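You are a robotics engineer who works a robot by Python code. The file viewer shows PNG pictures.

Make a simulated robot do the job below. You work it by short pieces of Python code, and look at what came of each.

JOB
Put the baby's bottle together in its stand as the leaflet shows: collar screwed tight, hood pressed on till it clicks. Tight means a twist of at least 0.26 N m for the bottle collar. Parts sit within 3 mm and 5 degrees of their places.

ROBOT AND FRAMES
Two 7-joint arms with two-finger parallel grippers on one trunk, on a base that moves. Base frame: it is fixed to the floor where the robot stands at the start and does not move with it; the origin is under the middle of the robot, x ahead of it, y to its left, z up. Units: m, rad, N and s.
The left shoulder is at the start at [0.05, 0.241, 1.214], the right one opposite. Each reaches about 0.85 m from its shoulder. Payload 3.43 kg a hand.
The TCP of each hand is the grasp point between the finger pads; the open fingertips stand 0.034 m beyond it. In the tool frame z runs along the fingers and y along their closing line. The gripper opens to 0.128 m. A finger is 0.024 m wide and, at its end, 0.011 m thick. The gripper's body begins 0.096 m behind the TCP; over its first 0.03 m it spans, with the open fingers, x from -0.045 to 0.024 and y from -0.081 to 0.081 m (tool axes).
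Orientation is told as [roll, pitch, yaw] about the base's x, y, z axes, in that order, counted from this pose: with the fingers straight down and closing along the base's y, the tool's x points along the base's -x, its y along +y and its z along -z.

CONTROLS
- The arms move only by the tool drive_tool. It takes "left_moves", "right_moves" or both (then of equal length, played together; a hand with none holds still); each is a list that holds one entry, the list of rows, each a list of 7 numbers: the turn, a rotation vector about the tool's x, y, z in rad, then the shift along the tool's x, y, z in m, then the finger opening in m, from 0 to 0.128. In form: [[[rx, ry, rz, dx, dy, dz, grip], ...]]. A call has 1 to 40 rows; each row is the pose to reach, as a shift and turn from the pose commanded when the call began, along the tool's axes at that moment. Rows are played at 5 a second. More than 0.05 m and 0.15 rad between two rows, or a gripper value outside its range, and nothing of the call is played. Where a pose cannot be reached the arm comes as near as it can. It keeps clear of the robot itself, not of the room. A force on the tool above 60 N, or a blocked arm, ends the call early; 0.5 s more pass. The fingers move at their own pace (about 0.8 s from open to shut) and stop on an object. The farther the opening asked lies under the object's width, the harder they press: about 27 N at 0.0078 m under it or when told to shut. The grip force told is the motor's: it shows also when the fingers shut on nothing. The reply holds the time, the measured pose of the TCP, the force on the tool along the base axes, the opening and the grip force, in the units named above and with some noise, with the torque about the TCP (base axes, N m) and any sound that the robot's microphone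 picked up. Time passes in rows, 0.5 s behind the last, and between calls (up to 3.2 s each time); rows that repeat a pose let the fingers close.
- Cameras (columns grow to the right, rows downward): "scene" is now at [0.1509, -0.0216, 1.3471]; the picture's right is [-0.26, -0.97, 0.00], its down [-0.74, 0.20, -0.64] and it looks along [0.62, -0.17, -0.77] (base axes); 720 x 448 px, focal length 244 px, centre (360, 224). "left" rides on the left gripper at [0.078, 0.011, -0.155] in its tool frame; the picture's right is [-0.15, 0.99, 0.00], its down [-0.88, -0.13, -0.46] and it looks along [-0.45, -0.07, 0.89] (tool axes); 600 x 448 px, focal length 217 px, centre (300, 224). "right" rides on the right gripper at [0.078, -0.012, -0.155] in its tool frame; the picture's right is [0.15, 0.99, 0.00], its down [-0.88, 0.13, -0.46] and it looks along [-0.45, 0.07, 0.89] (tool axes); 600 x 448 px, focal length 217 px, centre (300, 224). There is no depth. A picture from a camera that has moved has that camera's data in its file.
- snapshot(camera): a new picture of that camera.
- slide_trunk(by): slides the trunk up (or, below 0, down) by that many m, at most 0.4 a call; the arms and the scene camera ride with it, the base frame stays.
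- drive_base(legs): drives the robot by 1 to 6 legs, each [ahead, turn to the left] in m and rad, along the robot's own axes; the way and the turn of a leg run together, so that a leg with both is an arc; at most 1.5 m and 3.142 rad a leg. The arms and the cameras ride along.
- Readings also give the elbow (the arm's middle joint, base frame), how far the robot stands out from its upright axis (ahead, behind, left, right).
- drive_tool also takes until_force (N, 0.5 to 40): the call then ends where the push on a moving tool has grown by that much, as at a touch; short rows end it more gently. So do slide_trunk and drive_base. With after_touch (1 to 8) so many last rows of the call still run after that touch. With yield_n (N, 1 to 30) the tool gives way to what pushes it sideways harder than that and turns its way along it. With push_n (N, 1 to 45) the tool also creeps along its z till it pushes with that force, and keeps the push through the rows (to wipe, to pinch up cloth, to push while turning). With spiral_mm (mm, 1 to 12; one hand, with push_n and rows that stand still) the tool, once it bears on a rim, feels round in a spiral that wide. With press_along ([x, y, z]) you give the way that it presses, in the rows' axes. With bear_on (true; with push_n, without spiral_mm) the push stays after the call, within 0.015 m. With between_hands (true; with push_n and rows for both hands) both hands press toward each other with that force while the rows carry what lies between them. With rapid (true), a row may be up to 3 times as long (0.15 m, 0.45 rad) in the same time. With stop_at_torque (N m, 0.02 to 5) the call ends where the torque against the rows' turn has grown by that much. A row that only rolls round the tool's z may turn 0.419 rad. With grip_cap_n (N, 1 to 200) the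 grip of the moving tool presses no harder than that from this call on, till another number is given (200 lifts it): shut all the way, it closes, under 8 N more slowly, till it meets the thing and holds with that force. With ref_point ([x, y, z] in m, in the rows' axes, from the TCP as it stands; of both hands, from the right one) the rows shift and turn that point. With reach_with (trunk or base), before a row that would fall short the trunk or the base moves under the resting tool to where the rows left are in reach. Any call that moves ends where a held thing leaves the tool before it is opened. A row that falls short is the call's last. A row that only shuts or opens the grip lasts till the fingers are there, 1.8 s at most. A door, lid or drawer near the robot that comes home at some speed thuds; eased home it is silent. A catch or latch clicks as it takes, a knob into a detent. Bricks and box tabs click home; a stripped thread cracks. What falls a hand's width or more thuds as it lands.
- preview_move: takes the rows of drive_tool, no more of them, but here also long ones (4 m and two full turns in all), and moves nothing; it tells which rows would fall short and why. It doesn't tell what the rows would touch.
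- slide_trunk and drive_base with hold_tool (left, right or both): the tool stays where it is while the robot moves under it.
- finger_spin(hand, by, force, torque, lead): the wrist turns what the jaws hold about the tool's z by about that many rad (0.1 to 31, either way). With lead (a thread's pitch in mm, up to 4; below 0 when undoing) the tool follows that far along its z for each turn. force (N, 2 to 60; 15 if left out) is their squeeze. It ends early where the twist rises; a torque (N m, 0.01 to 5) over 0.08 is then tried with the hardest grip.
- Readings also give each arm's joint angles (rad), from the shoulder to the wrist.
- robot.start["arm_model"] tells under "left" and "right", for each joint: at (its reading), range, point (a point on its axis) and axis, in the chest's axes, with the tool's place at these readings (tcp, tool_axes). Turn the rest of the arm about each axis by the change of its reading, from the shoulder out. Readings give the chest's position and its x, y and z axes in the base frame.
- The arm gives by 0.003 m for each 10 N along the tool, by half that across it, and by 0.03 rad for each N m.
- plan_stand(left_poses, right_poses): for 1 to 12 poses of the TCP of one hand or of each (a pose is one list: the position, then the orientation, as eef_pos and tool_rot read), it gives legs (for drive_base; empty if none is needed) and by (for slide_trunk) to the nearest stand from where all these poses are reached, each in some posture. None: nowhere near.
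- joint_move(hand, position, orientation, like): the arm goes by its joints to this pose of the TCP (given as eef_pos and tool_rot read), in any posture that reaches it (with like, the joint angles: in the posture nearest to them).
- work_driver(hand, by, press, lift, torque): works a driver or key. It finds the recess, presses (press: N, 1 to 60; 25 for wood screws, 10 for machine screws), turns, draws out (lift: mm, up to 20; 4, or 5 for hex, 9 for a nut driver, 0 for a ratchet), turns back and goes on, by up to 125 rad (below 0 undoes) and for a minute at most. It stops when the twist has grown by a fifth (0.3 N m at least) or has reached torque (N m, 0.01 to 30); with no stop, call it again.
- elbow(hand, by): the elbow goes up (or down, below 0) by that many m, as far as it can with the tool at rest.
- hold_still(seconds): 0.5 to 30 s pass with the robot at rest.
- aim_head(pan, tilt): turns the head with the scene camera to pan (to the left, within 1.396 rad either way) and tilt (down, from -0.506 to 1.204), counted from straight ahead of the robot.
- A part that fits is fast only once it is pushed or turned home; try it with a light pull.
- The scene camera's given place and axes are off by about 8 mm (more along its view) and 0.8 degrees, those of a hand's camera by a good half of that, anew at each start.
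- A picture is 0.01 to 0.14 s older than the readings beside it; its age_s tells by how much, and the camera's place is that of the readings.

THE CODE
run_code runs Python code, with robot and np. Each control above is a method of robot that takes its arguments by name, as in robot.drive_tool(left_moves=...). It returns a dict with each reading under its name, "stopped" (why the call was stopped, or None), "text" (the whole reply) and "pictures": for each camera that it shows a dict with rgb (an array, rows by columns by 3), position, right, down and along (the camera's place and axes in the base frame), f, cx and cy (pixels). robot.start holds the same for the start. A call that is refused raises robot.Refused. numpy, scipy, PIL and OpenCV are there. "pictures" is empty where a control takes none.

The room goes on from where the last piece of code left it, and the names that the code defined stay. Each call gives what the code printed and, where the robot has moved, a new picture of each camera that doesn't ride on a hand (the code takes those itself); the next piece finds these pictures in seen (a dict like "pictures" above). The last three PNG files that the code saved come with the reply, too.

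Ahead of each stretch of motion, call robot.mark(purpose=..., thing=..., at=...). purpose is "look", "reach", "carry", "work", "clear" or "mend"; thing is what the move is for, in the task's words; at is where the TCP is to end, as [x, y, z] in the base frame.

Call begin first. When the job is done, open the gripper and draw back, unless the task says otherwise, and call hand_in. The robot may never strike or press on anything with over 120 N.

Request:
begin()

```text
The code runs in /workdir/runs/start0.
time_s: 0.0
left_eef_pos: [0.431, 0.0902, 1.1778]
left_tool_rot: [0.0, -0.002, 0.0]
left_force: [-0.7, 0.1, -0.1]
left_torque: [-0.05, 0.01, 0.01]
left_grip_width: 0.1279
left_finger_force: 0.0
left_joint angles: [1.963, 0.436, -1.45, 1.592, -1.199, 1.838, -1.913]
left_elbow: [0.3151, 0.3557, 1.3255]
right_eef_pos: [0.3693, -0.2417, 1.1909]
right_tool_rot: [0.001, 0.0, -0.003]
right_force: [0.4, -1.1, 0.5]
right_torque: [-0.04, -0.02, 0.02]
right_grip_width: 0.1279
right_finger_force: 0.0
right_joint angles: [-0.49, 2.309, 0.941, 1.918, 2.271, -1.602, 0.871]
right_elbow: [0.1632, -0.4562, 1.4031]
trunk travel left (down, up): [-0.386, 0.016]
robot x, y, heading: [-0.0011, -0.0, -0.001]
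stands out: [0.476, 0.28, 0.417, 0.532]
chest position: [0.0001, 0.0004, 1.2153]
chest axes: [[1.0, 0.0, 0.0], [0.0, 1.0, 0.0], [0.0, 0.0, 1.0]]
head pan, tilt: [-0.26, 0.873]
at 0 s; pictures: scene
```

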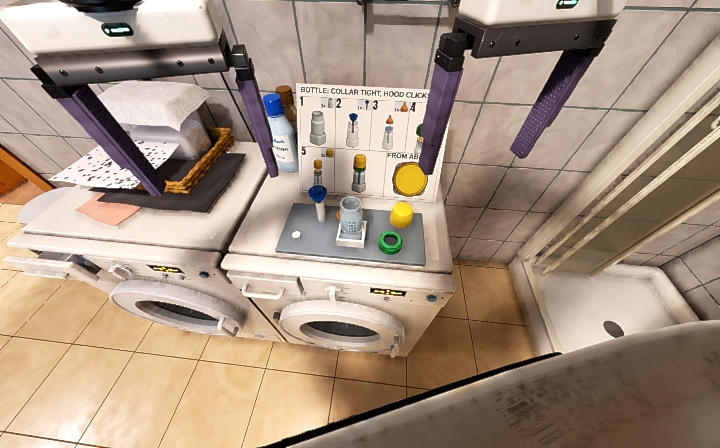

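```python
from PIL import Image
import cv2, json
print(robot.start.keys())
print(robot.start['arm_model'])
def save(p,name,box=None,k=1):
    im=Image.fromarray(np.asarray(p['rgb']).astype(np.uint8))
    if box: im=im.crop(box)
    if k!=1: im=im.resize((int(im.width*k),int(im.height*k)),Image.LANCZOS)
    im.save(name)
def snap(c):
    return robot.snapshot(camera=c)['pictures'][c]
S0=snap('scene');L0=snap('left');R0=snap('right')
print({k:v for k,v in S0.items() if k!='rgb'})
save(S0,'a.png',(260,70,460,280),5)
save(L0,'b.png',None,2);save(R0,'c.png',None,2)
```

```text
dict_keys(['stopped', 'text', 'time_s', 'left_eef_pos', 'left_tool_rot', 'left_force', 'left_torque', 'left_grip_width', 'left_finger_force', 'left_joint angles', 'left_elbow', 'right_eef_pos', 'right_tool_rot', 'right_force', 'right_torque', 'right_grip_width', 'right_finger_force', 'right_joint angles', 'right_elbow', 'trunk travel left (down, up)', 'robot x, y, heading', 'stands out', 'chest position', 'chest axes', 'head pan, tilt', 'pictures', 'arm_model'])
{'left': {'at': [1.96367, 0.43616, -1.45002, 1.59139, -1.19852, 1.83853, -1.91358], 'range': [[-1.15192, 2.96706], [-0.40143, 2.56563], [-2.56563, 2.56563], [0.03491, 2.51327], [-2.86234, 2.86234], [-2.00713, 2.00713], [-3.00197, 3.00197]], 'point': [[0.05, 0.1767, 0.0], [0.05, 0.2411, 0.0], [0.1279, 0.2804, 0.0323], [0.3164, 0.3541, 0.113], [0.3644, 0.275, 0.1455], [0.4305, 0.0897, 0.1995], [0.4306, 0.0897, 0.1445]], 'axis': [[0.0, -1.0, 0.0], [-0.3829, 0.0, 0.9238], [-0.8373, -0.4225, -0.347], [0.4271, -0.1093, -0.8976], [-0.324, 0.9083, -0.2647], [0.9417, 0.3365, 0.002], [-0.0019, -0.0005, 1.0]], 'slides': [False, False, False, False, False, False, False], 'tcp': [0.4309, 0.0898, -0.0365], 'tool_axes': [[-1.0, -0.0003, -0.0019], [-0.0003, 1.0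, 0.0005], [0.0019, 0.0005, -1.0]]}, 'right': {'at': [-0.49044, 2.30942, 0.94161, 1.91847, 2.26998, -1.60274, 0.87127], 'range': [[-1.15192, 2.96706], [-0.40143, 2.56563], [-2.56563, 2.56563], [0.03491, 2.51327], [-2.86234, 2.86234], [-2.00713, 2.00713], [-3.00197, 3.00197]], 'point': [[0.05, -0.1768, 0.0], [0.05, -0.2412, 0.0], [0.0795, -0.3099, 0.0552], [0.1643, -0.4595, 0.1891], [0.2376, -0.3964, 0.2051], [0.3692, -0.2406, 0.2118], [0.3692, -0.2406, 0.1568]], 'axis': [[0.0, -1.0, 0.0], [-0.8821, 0.0, 0.471], [0.3171, -0.7394, 0.5939], [-0.5082, 0.3962, 0.7647], [0.6448, 0.7637, 0.0328], [0.7641, -0.6451, 0.0004], [0.0008, 0.0004, -1.0]], 'slides': [False, False, False, False, False, False, False], 'tcp': [0.3694, -0.2405, -0.0242], 'tool_axes': [[-1.0, 0.0017, -0.0008], [0.0017, 1.0, 0.0004], [0.0008, 0.0004, -1.0]]}}
{'position': array([ 0.1509, -0.0216,  1.3471]), 'right': array([-0.2578, -0.9662,  0.    ]), 'down': array([-0.74  ,  0.1975, -0.643 ]), 'along': array([ 0.6212, -0.1658, -0.7659]), 'f': 244.4, 'cx': 360.0, 'cy': 224.0, 'age_s': 0.035}
at 0 s; pictures: a.png, b.png, c.png
```

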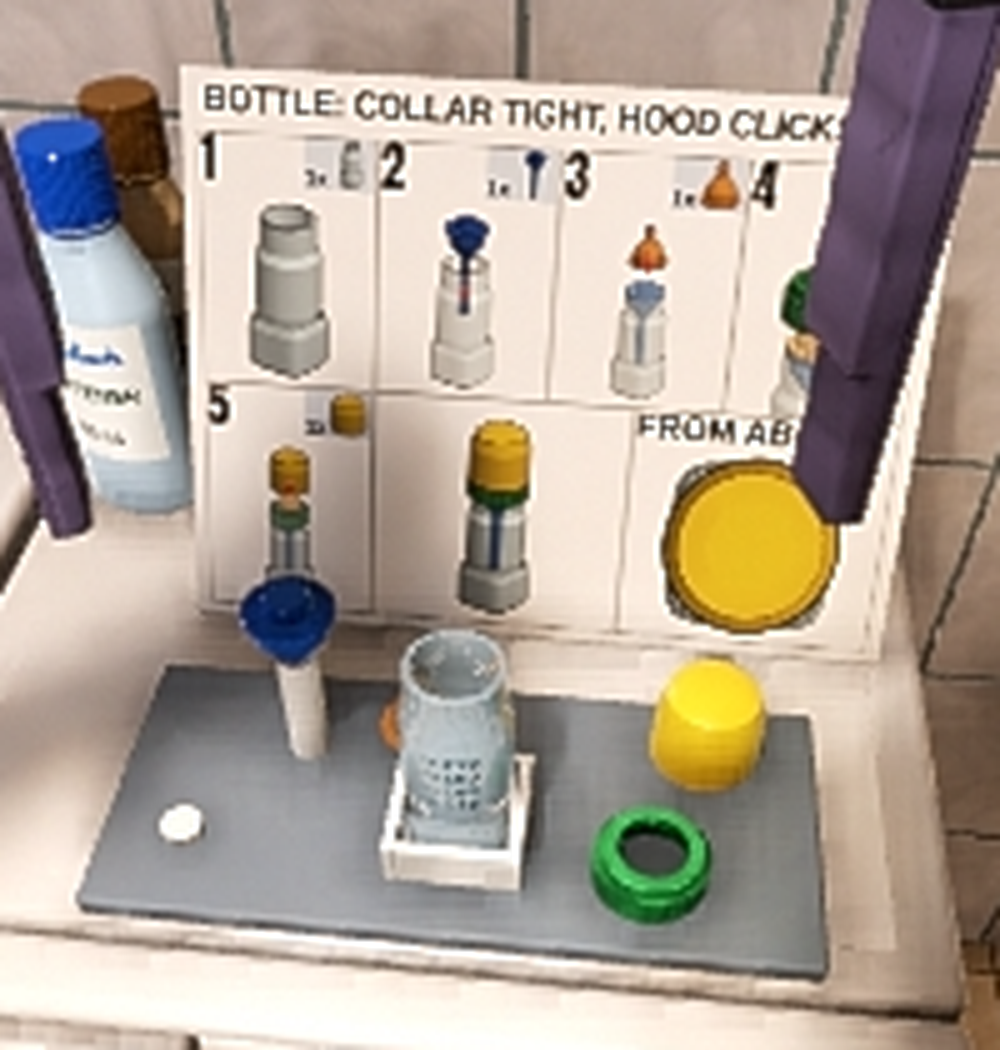

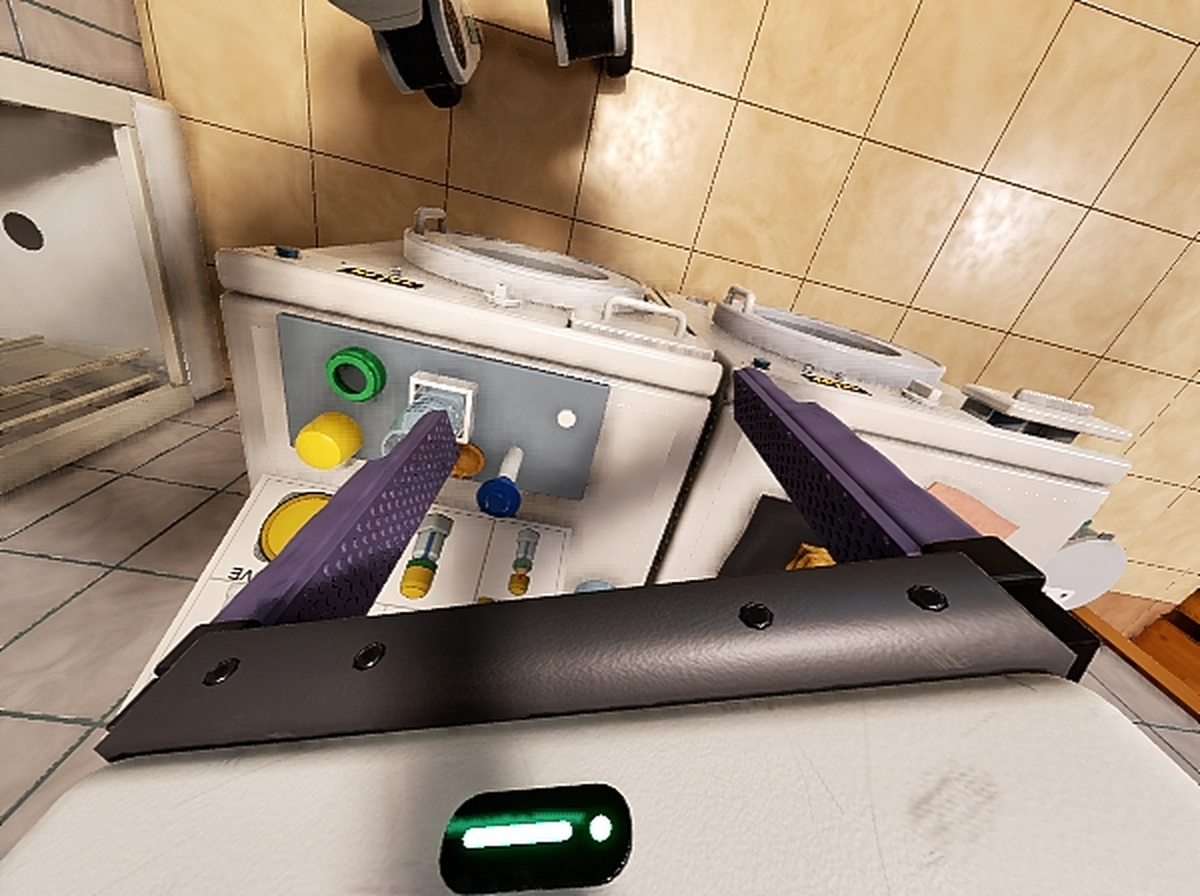

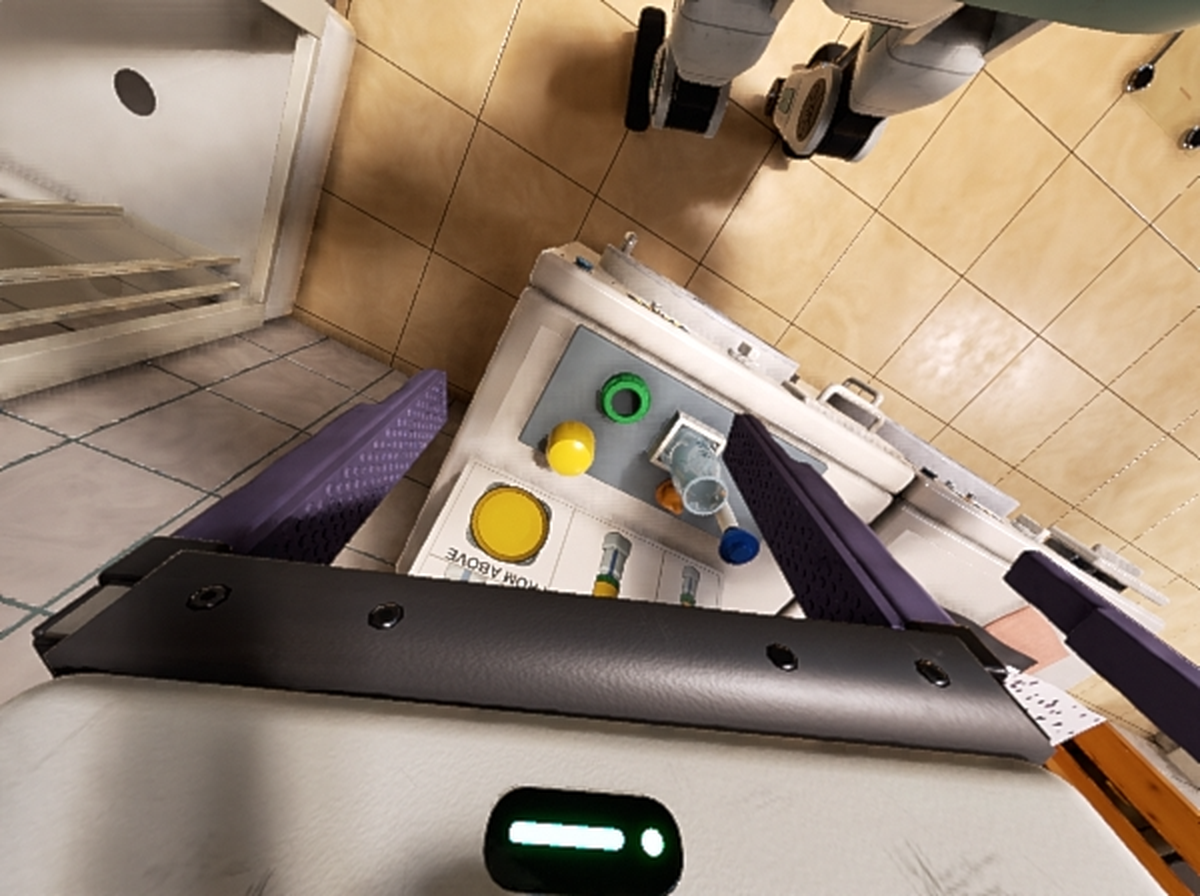

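```python
def avg(c,n=6):
    ps=[snap(c) for i in range(n)]
    p=dict(ps[-1]); p['rgb']=np.mean([np.asarray(q['rgb'],float) for q in ps],0)
    for k in ['position','right','down','along']: p[k]=np.mean([q[k] for q in ps],0)
    return p
S0=avg('scene');L0=avg('left');R0=avg('right')
def zoom(p,name,box,k,grid=10,pts=None,lines=None):
    from PIL import ImageDraw
    im=Image.fromarray(np.clip(p['rgb'],0,255).astype(np.uint8)).crop(box)
    im=im.resize((im.width*k,im.height*k),Image.BICUBIC)
    d=ImageDraw.Draw(im)
    for u in range((box[0]//grid+1)*grid,box[2],grid):
        x=(u-box[0])*k; d.line([(x,0),(x,8)],fill=(255,0,0)); d.text((x+2,8),str(u),fill=(255,0,0))
    for v in range((box[1]//grid+1)*grid,box[3],grid):
        y=(v-box[1])*k; d.line([(0,y),(8,y)],fill=(255,0,0)); d.text((10,y-4),str(v),fill=(255,0,0))
    if pts is not None:
        for q in pts:
            x=(q[0]-box[0])*k;y=(q[1]-box[1])*k; d.ellipse([x-1,y-1,x+1,y+1],fill=(255,0,255))
    im.save(name)
zoom(S0,'a.png',(270,170,430,275),8)
zoom(L0,'b.png',(130,145,320,275),7)
zoom(R0,'c.png',(250,155,420,295),7)
print(robot.snapshot(camera='scene')['text'])
```

```text
taken
at 0 s; pictures: a.png, b.png, c.png
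```

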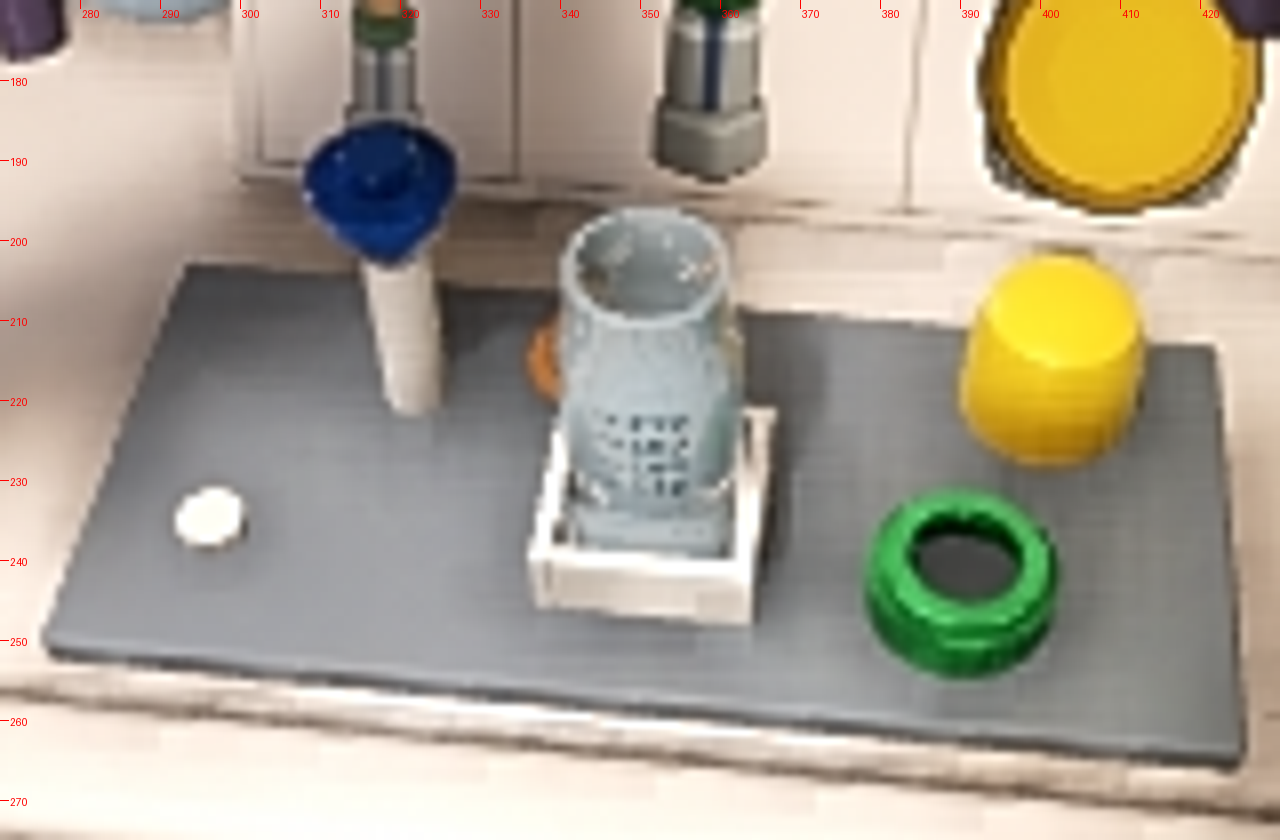

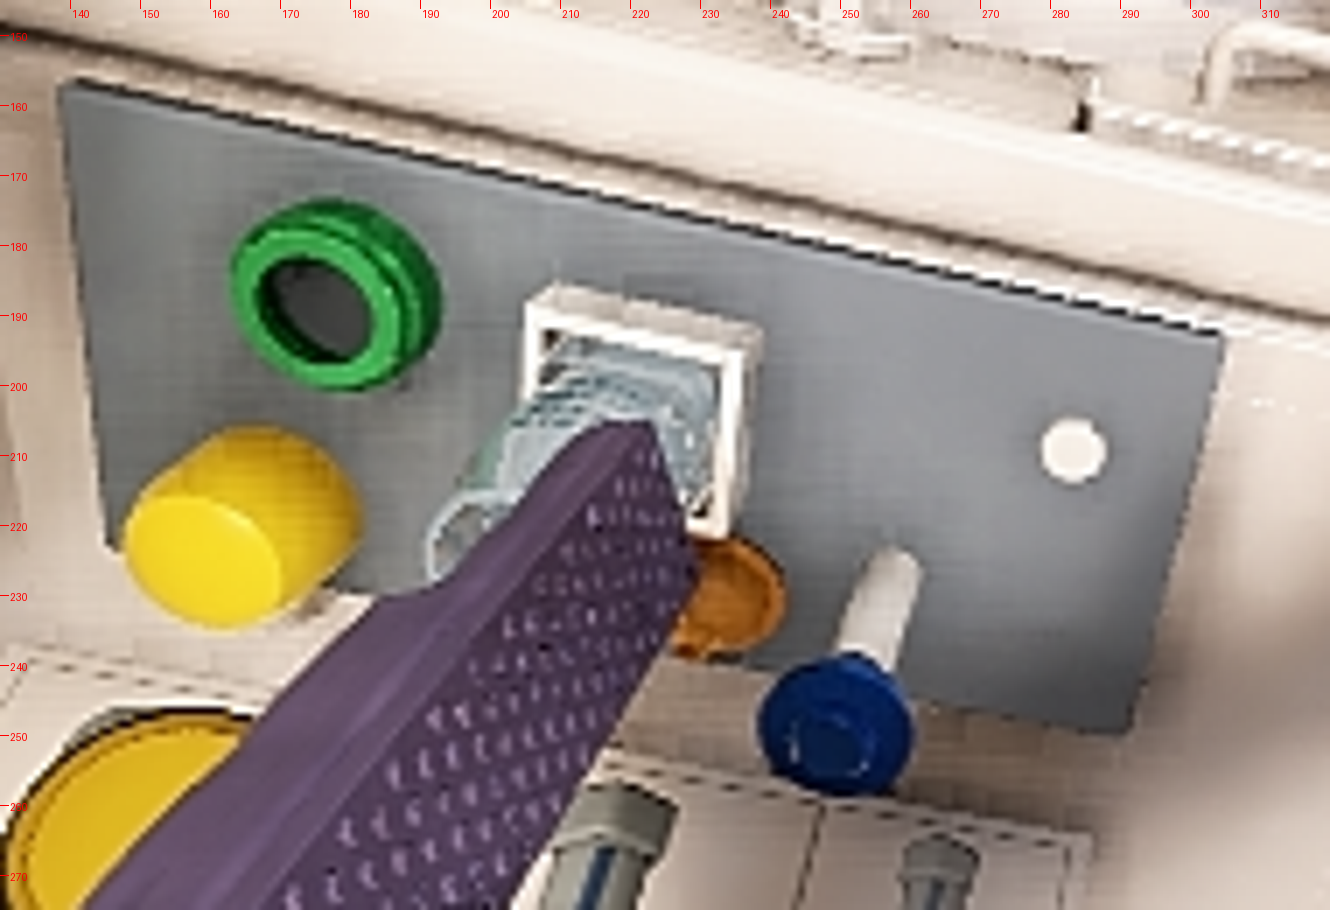

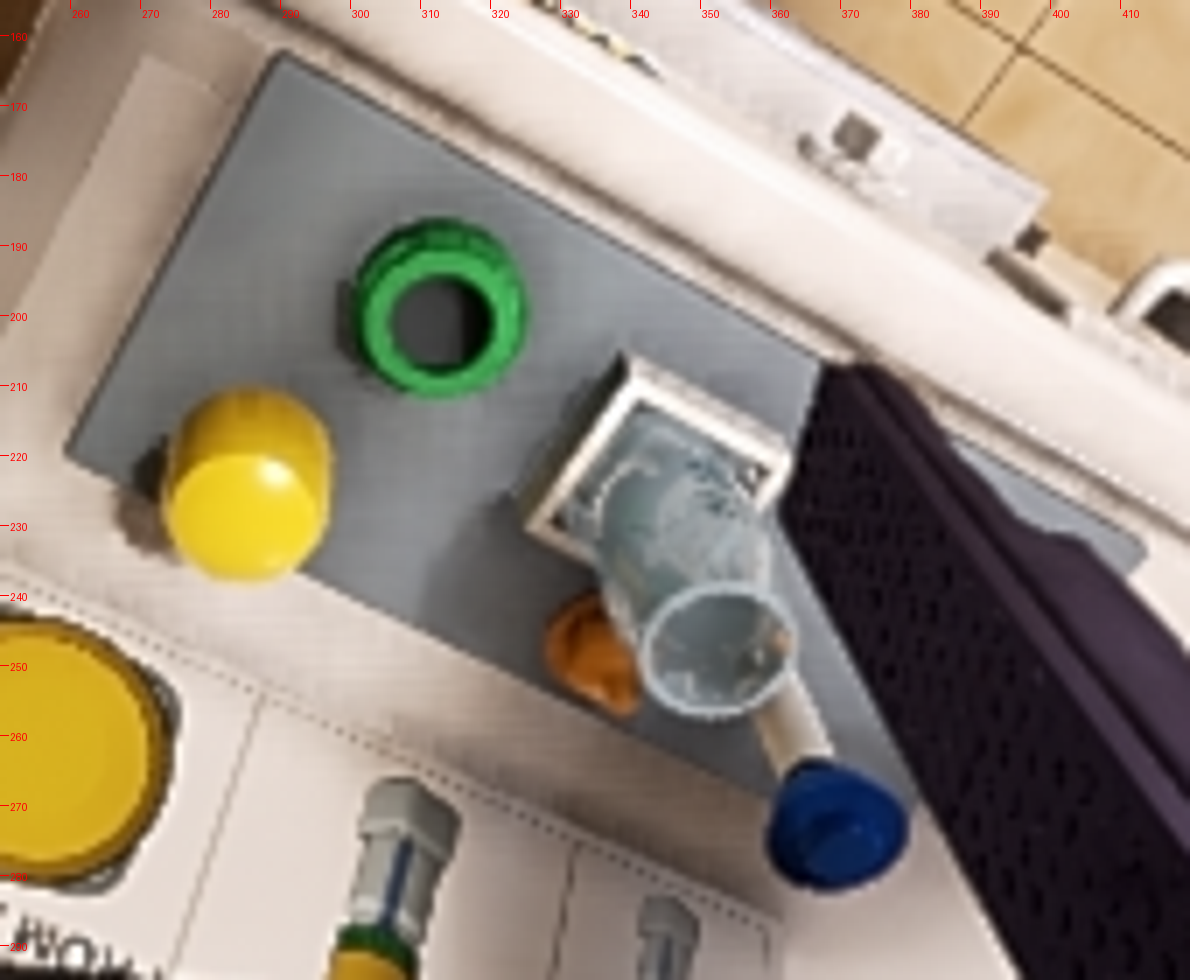

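```python
def ray(p,u,v):
    d=p['along']+p['right']*(u-p['cx'])/p['f']+p['down']*(v-p['cy'])/p['f']
    return np.array(p['position']),d/np.linalg.norm(d)
def proj(p,X):
    X=np.asarray(X,float)-p['position']
    z=X@p['along']
    return np.stack([p['cx']+p['f']*(X@p['right'])/z,p['cy']+p['f']*(X@p['down'])/z],-1)
def tri(obs):
    A=np.zeros((3,3));b=np.zeros(3)
    for p,uv in obs:
        o,d=ray(p,*uv);M=np.eye(3)-np.outer(d,d);A+=M;b+=M@o
    X=np.linalg.solve(A,b)
    return X,[np.round(proj(p,X)-np.array(uv),1).tolist() for p,uv in obs]
def onz(p,u,v,z):
    o,d=ray(p,u,v);return o+d*(z-o[2])/d[2]
s=lambda x,y:(S0,(270+x/8,170+y/8))
l=lambda x,y:(L0,(130+x/7,145+y/7))
r=lambda x,y:(R0,(250+x/7,155+y/7))
OBS={'nr':[s(1244,762),l(60,85),r(282,52)],'fr':[s(1215,346),l(107,548),r(66,452)],'nl':[s(43,646),l(1225,340),r(1148,548)],'fl':[s(188,266),l(1130,733)],
'disc':[s(210,517),l(1073,451)],'collar':[s(965,555),l(315,308),r(440,324)],'hood':[s(1060,310),l(203,561),r(243,517)],'bottle':[s(645,266),r(718,650)],'vent':[s(377,155),l(828,748),r(843,840)],
'stand_nr':[s(756,568),l(527,303),r(632,375)],'stand_fr':[s(776,410),r(524,530)],'stand_nl':[s(528,553),l(748,352)],'teat':[l(686,648),r(625,700)]}
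np.set_printoptions(precision=4,suppress=True)
for k,o in OBS.items(): print(k,*tri(o))
zoom(S0,'a.png',(290,80,440,200),8)
```

```text
nr [ 0.392  -0.2543  0.8467] [[4.0, 0.4], [2.5, 2.2], [2.6, -0.1]]
fr [ 0.5447 -0.3138  0.8489] [[3.6, 0.3], [1.9, 1.6], [2.5, 0.0]]
nl [0.5266 0.0895 0.845 ] [[1.4, 0.5], [0.5, 1.6], [1.2, -0.7]]
fl [0.6617 0.0335 0.8647] [[-0.2, 0.2], [-0.2, 0.2]]
disc [0.5435 0.035  0.8724] [[0.1, -0.0], [0.0, -0.0]]
collar [ 0.4669 -0.191   0.8712] [[3.5, 0.7], [1.8, 2.4], [2.5, -0.4]]
hood [ 0.5374 -0.2473  0.8926] [[3.8, 0.3], [2.1, 1.9], [2.6, -0.3]]
bottle [ 0.5326 -0.1026  0.9537] [[0.4, 0.6], [0.3, 0.7]]
vent [ 0.5966 -0.0411  0.9546] [[2.4, 0.4], [1.3, 0.9], [1.5, 0.1]]
stand_nr [ 0.4748 -0.1251  0.8743] [[2.5, 1.5], [0.8, 2.8], [2.2, -0.3]]
stand_fr [ 0.552  -0.1491  0.8553] [[0.5, 0.6], [0.3, 0.7]]
stand_nl [ 0.4883 -0.0542  0.894 ] [[-0.1, 0.2], [-0.2, 0.2]]
teat [ 0.5927 -0.107   0.8887] [[-0.1, 1.4], [0.3, -1.3]]
at 0 s; pictures: a.png
```

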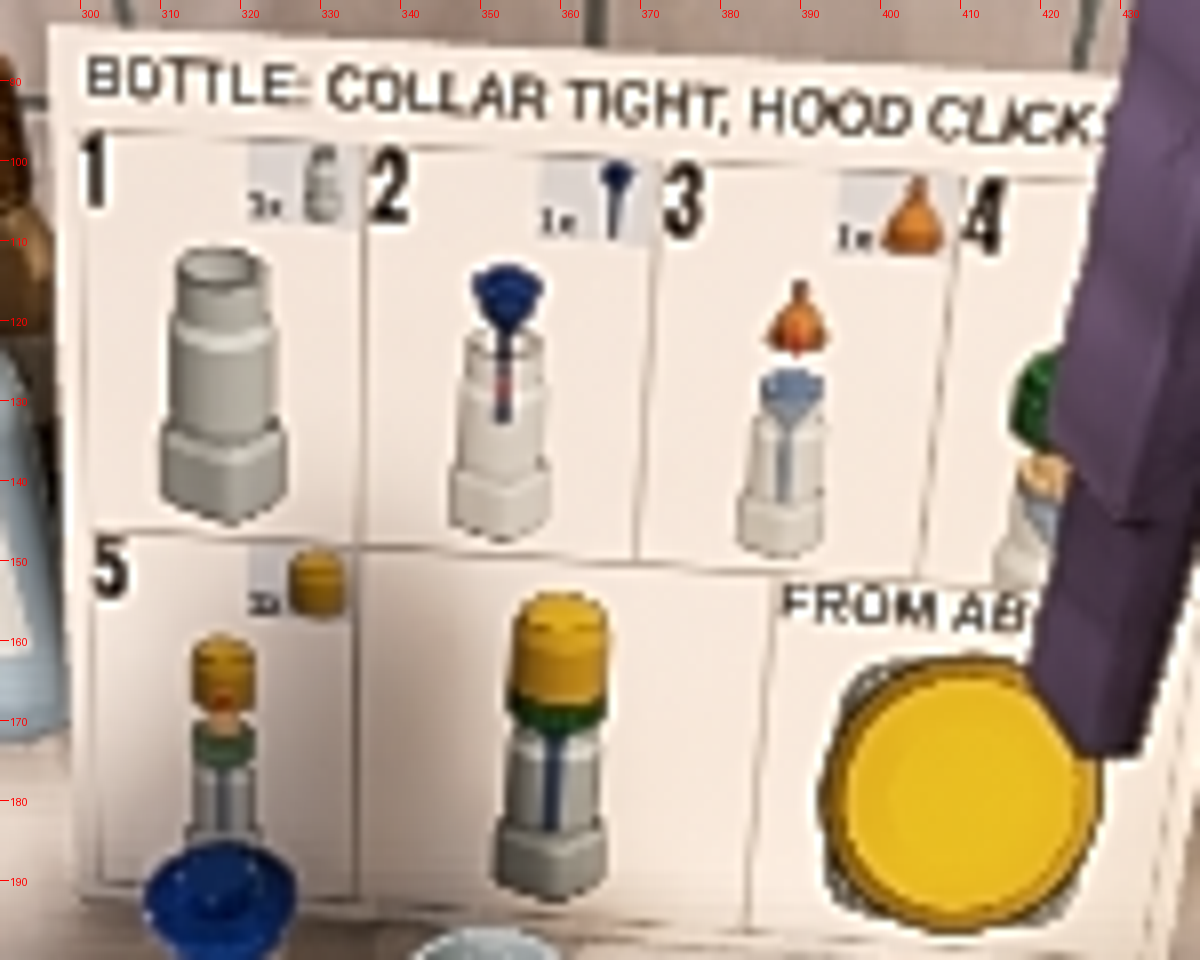

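```python
from scipy.spatial.transform import Rotation as Rot
R_DOWN=np.diag([-1.,1,-1])
def Rtool(rpy): return Rot.from_euler('xyz',rpy).as_matrix()@R_DOWN
st=robot.start
def tips(h,st):
    P=np.array(st[h+'_eef_pos']);R=Rtool(st[h+'_tool_rot']);w=st[h+'_grip_width']/2
    return np.array([P+R@np.array([x,sg*(w+t),z]) for sg in (-1,1) for t in (0,0.011) for x in(-0.012,0.012) for z in (0.034,)])
zoom(R0,'a.png',(80,160,260,300),7,pts=proj(R0,tips('right',st)))
zoom(R0,'b.png',(340,180,520,330),7,pts=proj(R0,tips('right',st)))
zoom(S0,'c.png',(400,110,560,190),8,pts=proj(S0,tips('right',st)))
print('leaf br',tri([(S0,(436,201.4)),(R0,(236.5,229)),(L0,(132.5,237))]))
print('leaf bl',tri([(S0,(299.6,192.4)),l(1090,833),r(783,920)]))
print('circle',tri([(S0,(410.3,179)),(R0,(254.7,261))]))
print(R0['position'],R0['right'],R0['down'],R0['along'],R0['f'])
yaw=-0.37
print(robot.plan_stand(right_poses=[[0.6,-0.04,0.97,0,0,yaw],[0.6,-0.04,1.09,0,0,yaw],[0.595,-0.107,0.9,0,0,yaw],[0.53,-0.1,1.09,0,0,yaw],[0.467,-0.19,0.89,0,0,yaw],[0.537,-0.247,0.9,0,0,yaw]]))
```

```text
leaf br (array([ 0.5814, -0.3731,  0.8439]), [[2.6, 0.5], [2.2, -0.7], [1.0, 2.2]])
leaf bl (array([0.7318, 0.008 , 0.8365]), [[2.1, 0.3], [1.1, 1.8], [1.3, -1.0]])
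circle (array([ 0.6705, -0.3214,  0.8643]), [[1.0, 1.1], [0.6, 1.5]])
[ 0.2915 -0.2529  1.3461] [-0.1441  0.9896  0.0004] [0.881  0.1281 0.4556] [ 0.4507  0.066  -0.8902] 217.2
{'stopped': None, 'text': 'legs: [[0.0, 1.107], [0.1677, 0.0], [0.0, -1.107]]\nby: 0.0', 'legs': [[0.0, 1.107], [0.1677, 0.0], [0.0, -1.107]], 'by': 0.0, 'pictures': {}}
at 0 s; pictures: scene, a.png, b.png, c.png
```

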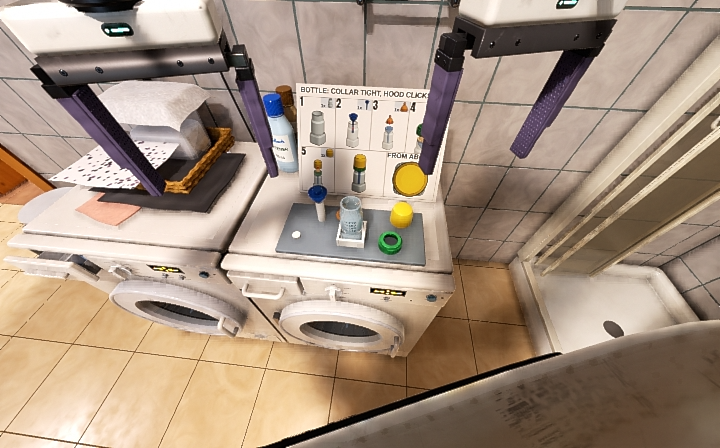

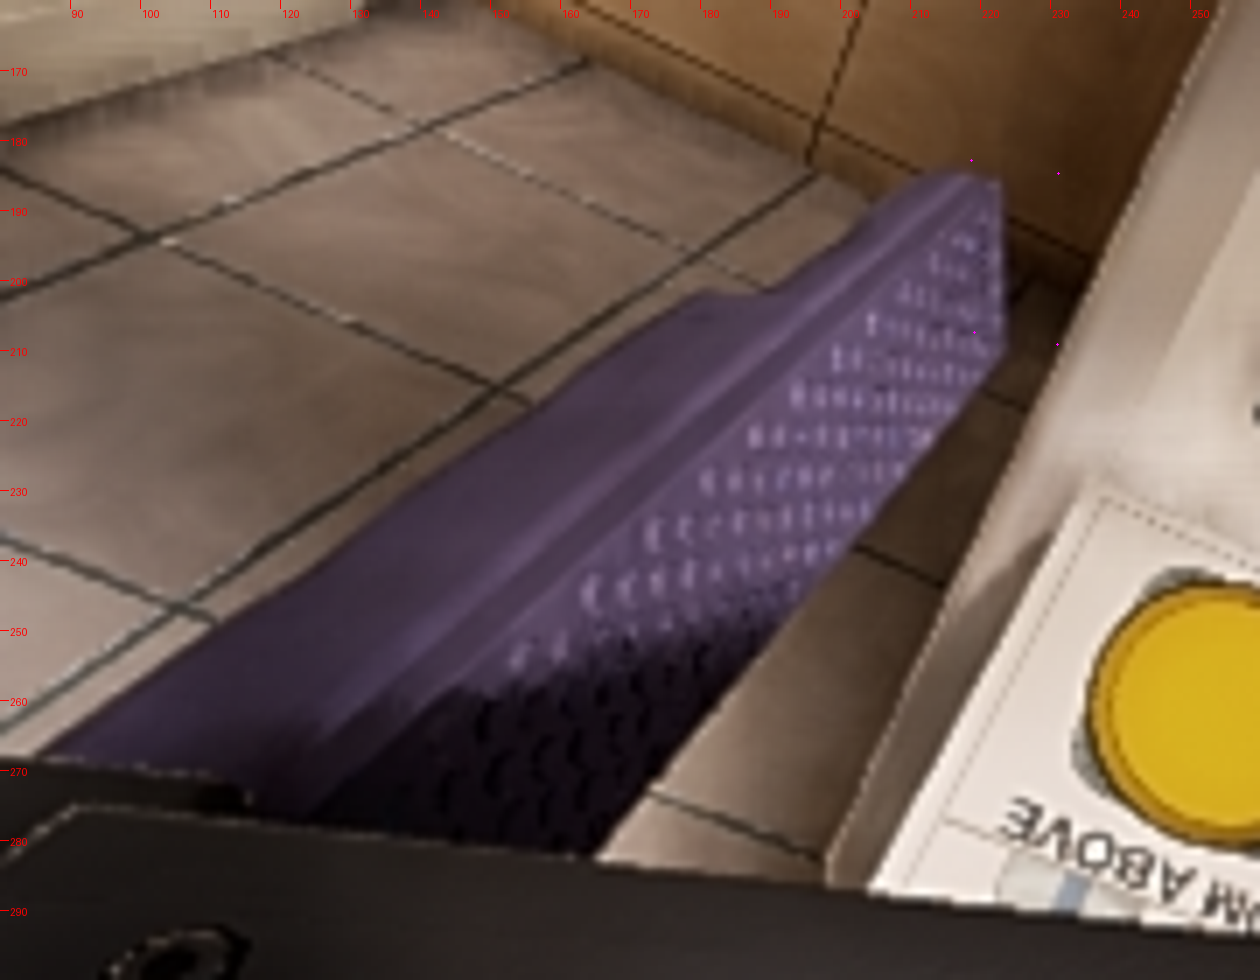

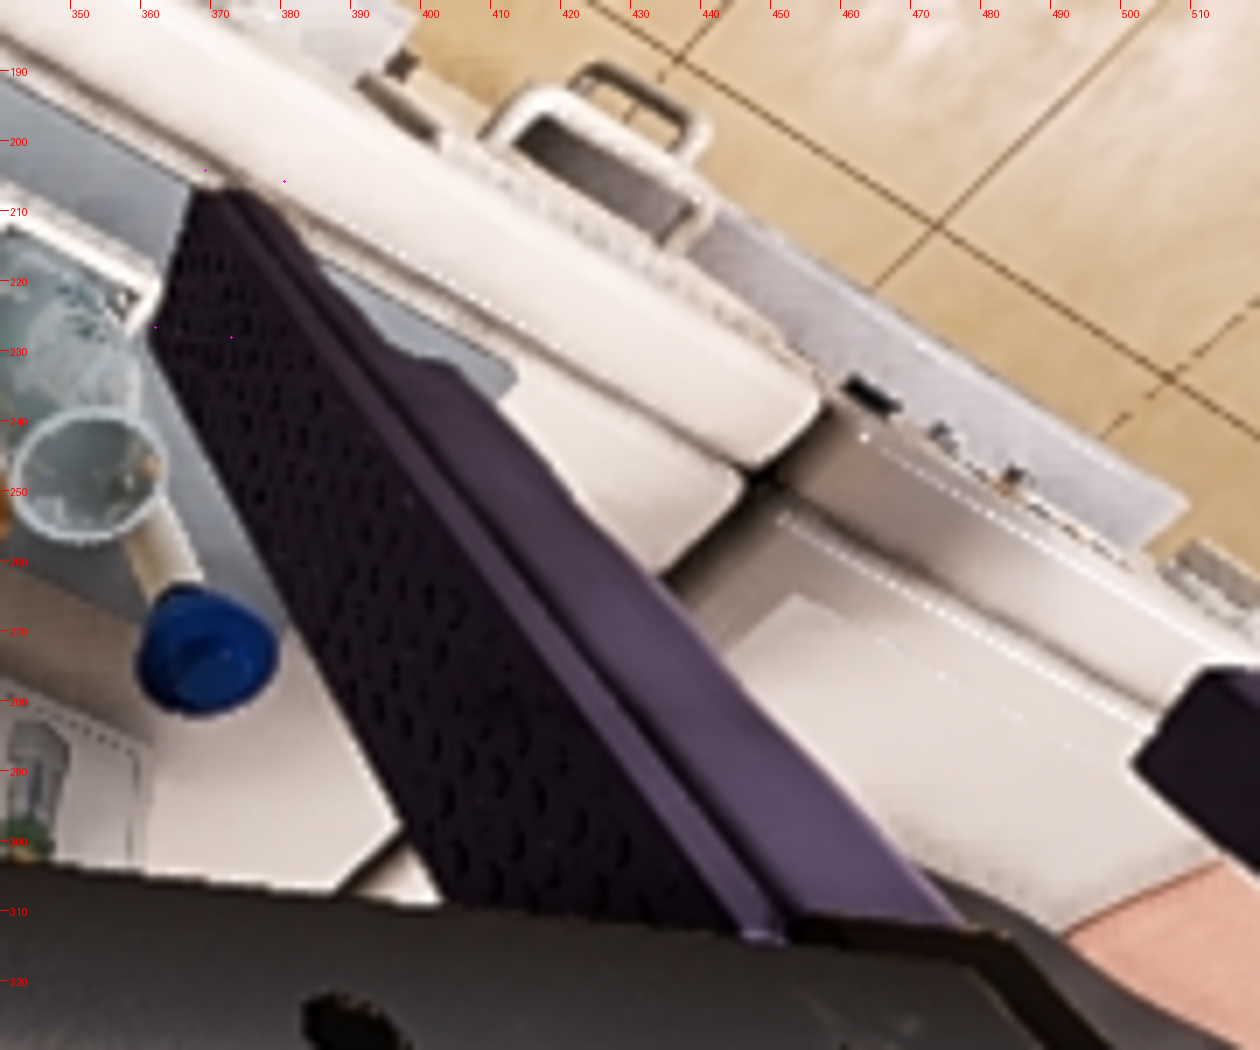

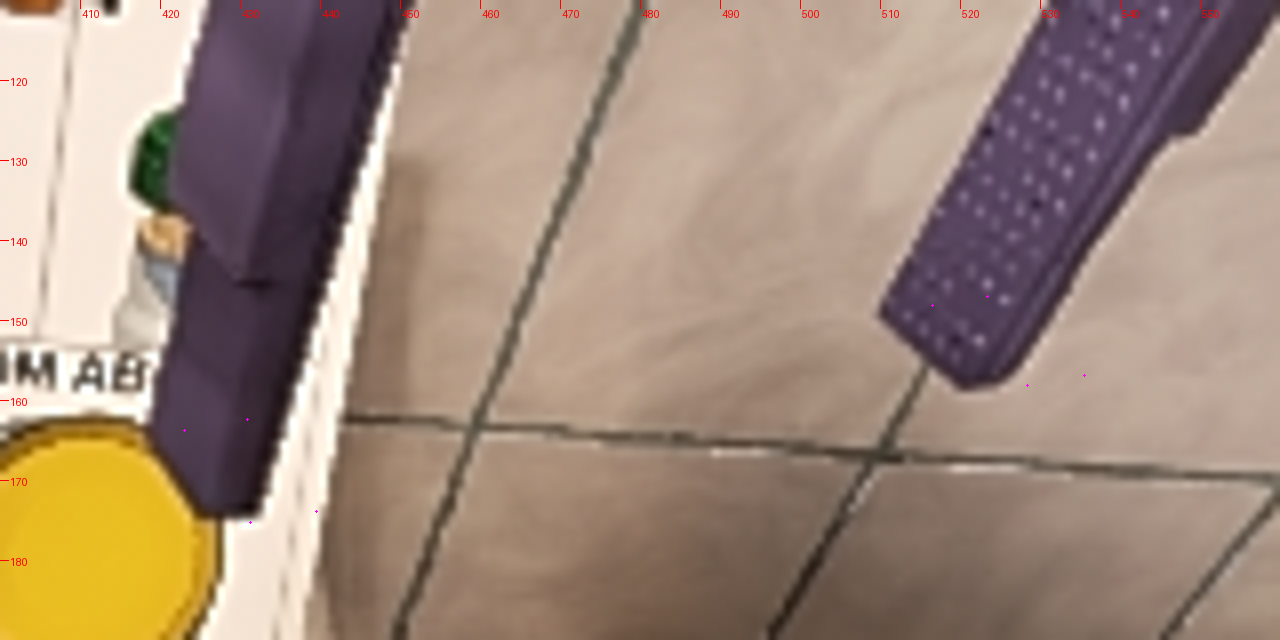

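```python
zoom(L0,'a.png',(200,160,400,250),7,pts=proj(L0,tips('left',st)))
zoom(S0,'b.png',(130,140,300,210),8,pts=proj(S0,tips('left',st)))
zoom(R0,'c.png',(470,250,600,340),8,pts=proj(R0,tips('left',st)))
for n,uv in {'foot1':(718/2,138/2),'foot2':(865/2,162/2),'wheel':(637/2,132/2)}.items(): print(n,onz(R0,*uv,0.1),onz(R0,*uv,0.3))
print('washer corner',onz(R0,540/2,253/2,0.85),onz(S0,455,279,0.85))
print('door handle',tri([(R0,(632/2,238/2)),(L0,(420/2,213/2)),(S0,(397,345))]))
```

```text
foot1 [ 0.0688 -0.0033  0.1   ] [ 0.1046 -0.0434  0.3   ]
foot2 [0.064  0.3601 0.1   ] [0.1005 0.2617 0.3   ]
wheel [ 0.085  -0.1947  0.1   ] [ 0.1181 -0.204   0.3   ]
washer corner [ 0.3255 -0.311   0.85  ] [ 0.3444 -0.2929  0.85  ]
door handle (array([ 0.3027, -0.1879,  0.5308]), [[2.4, 0.6], [-0.1, 3.5], [2.8, 3.2]])
at 0 s; pictures: a.png, b.png, c.png
```

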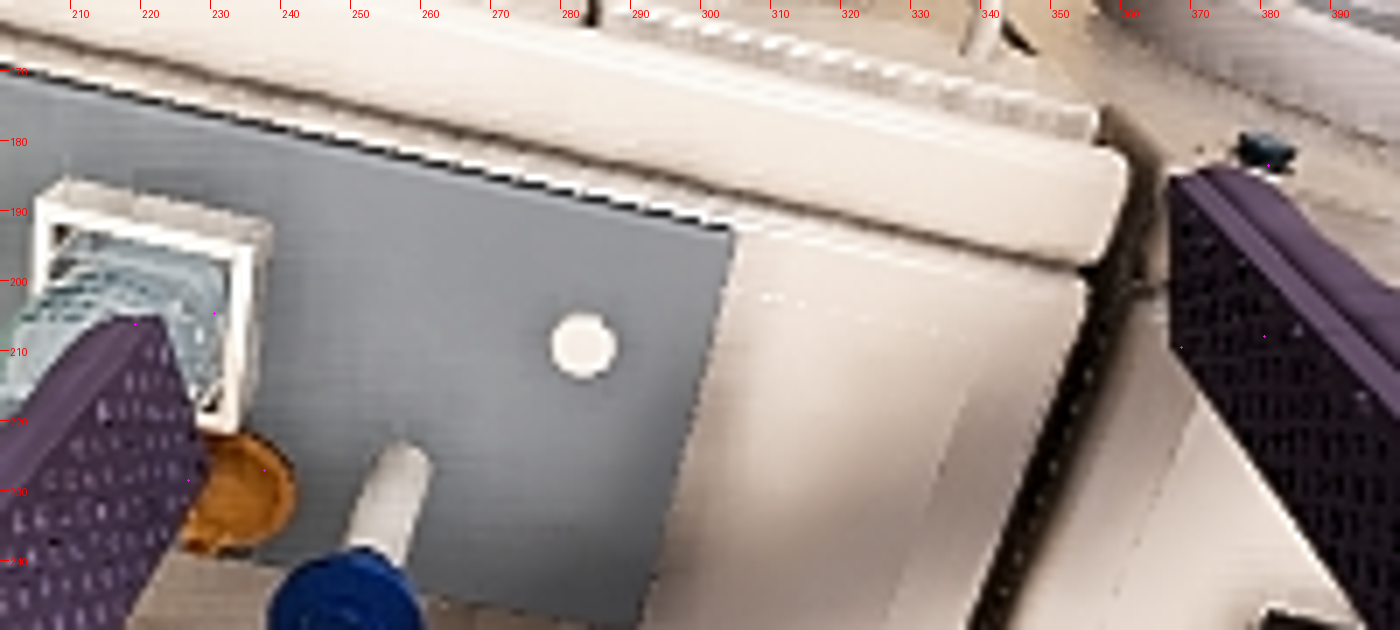

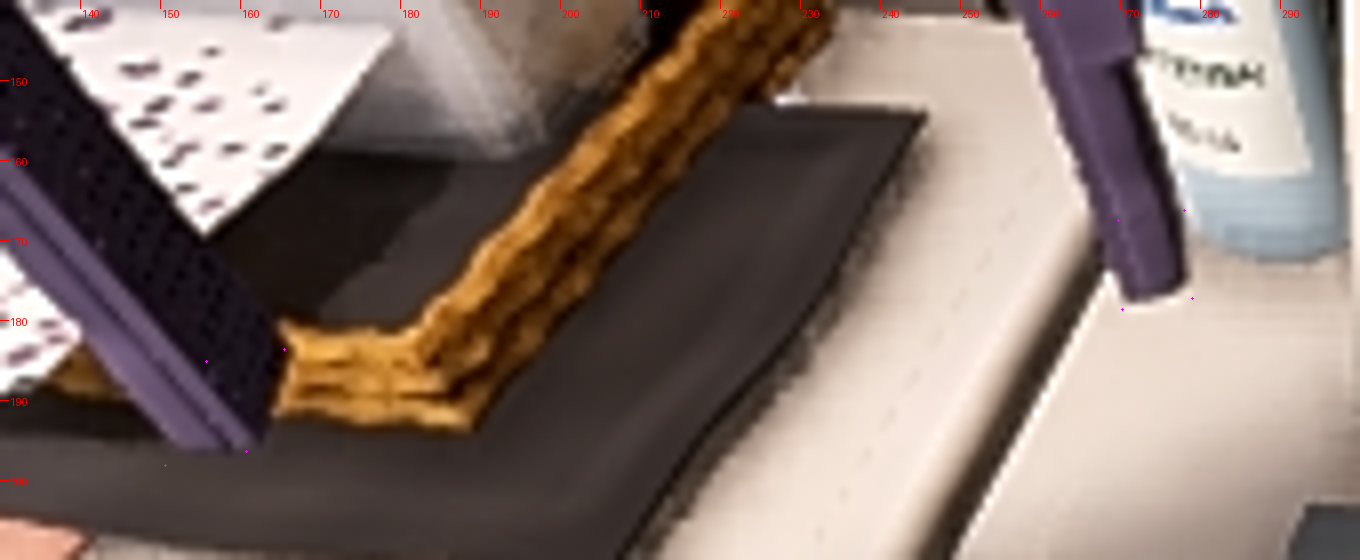

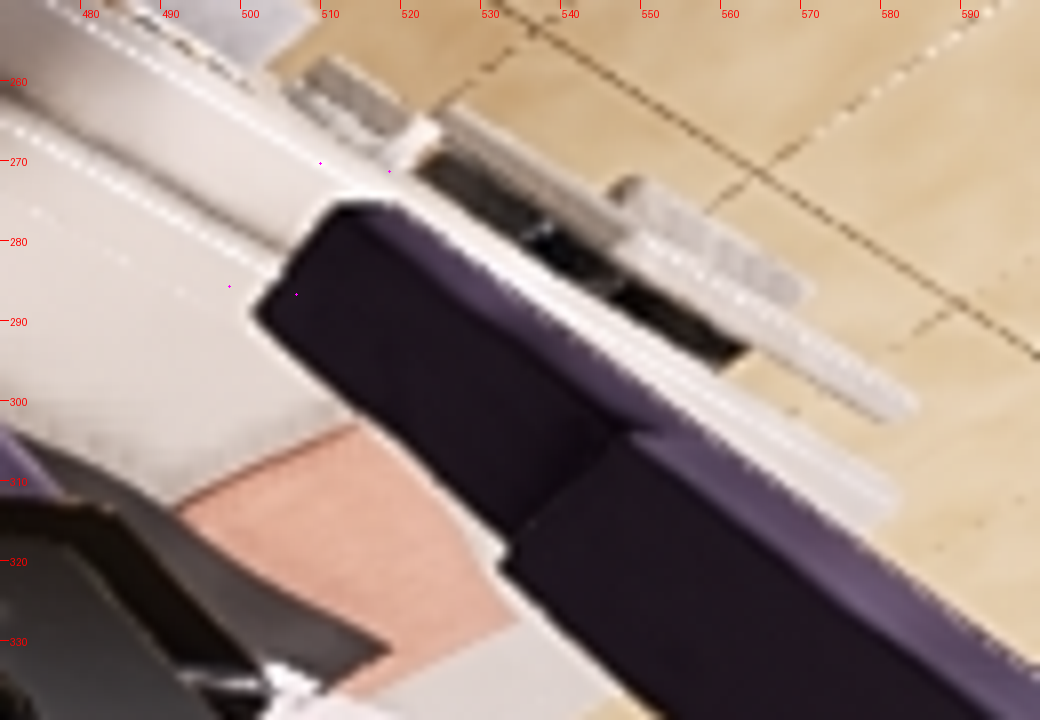

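```python
from scipy import ndimage as ndi
from scipy.optimize import least_squares
def ridge_pts(p):
    rgb=np.clip(p['rgb'],0,255).astype(np.uint8)
    med=cv2.medianBlur(rgb,7)
    hsv=cv2.cvtColor(med,cv2.COLOR_RGB2HSV)
    m=(hsv[...,0]>=9)&(hsv[...,0]<=22)&(hsv[...,1]>60)&(hsv[...,1]<190)&(hsv[...,2]>70)
    m=ndi.binary_erosion(m,iterations=4)
    g=np.log(np.asarray(p['rgb'],float).mean(2)+5);sg=1.1
    gx=ndi.gaussian_filter(g,sg,order=(0,1));gy=ndi.gaussian_filter(g,sg,order=(1,0))
    gxx=ndi.gaussian_filter(g,sg,order=(0,2));gyy=ndi.gaussian_filter(g,sg,order=(2,0));gxy=ndi.gaussian_filter(g,sg,order=(1,1))
    lam=(gxx+gyy)/2+np.sqrt(((gxx-gyy)/2)**2+gxy**2)
    th=0.5*np.arctan2(2*gxy,gxx-gyy);nx=np.cos(th);ny=np.sin(th)
    t=-(gx*nx+gy*ny)/np.maximum(lam,1e-6)
    ok=m&(lam>0.03)&(np.abs(t*nx)<=.5)&(np.abs(t*ny)<=.5)
    v,u=np.nonzero(ok)
    return np.stack([u+0.5+(t*nx)[ok],v+0.5+(t*ny)[ok]],1)
RP={n:ridge_pts(p) for n,p in (('S',S0),('L',L0),('R',R0))}
im=np.full((1200,1200,3),255,np.uint8)
for (n,p),c in zip((('S',S0),('L',L0),('R',R0)),((255,0,0),(0,160,0),(0,0,255))):
    for u,v in RP[n]:
        X=onz(p,u,v,0)
        cv2.circle(im,(int(800-X[1]*350),int(700-X[0]*350)),1,c,-1)
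Image.fromarray(im).save('a.png')
```

```text
at 0 s; pictures: a.png
```

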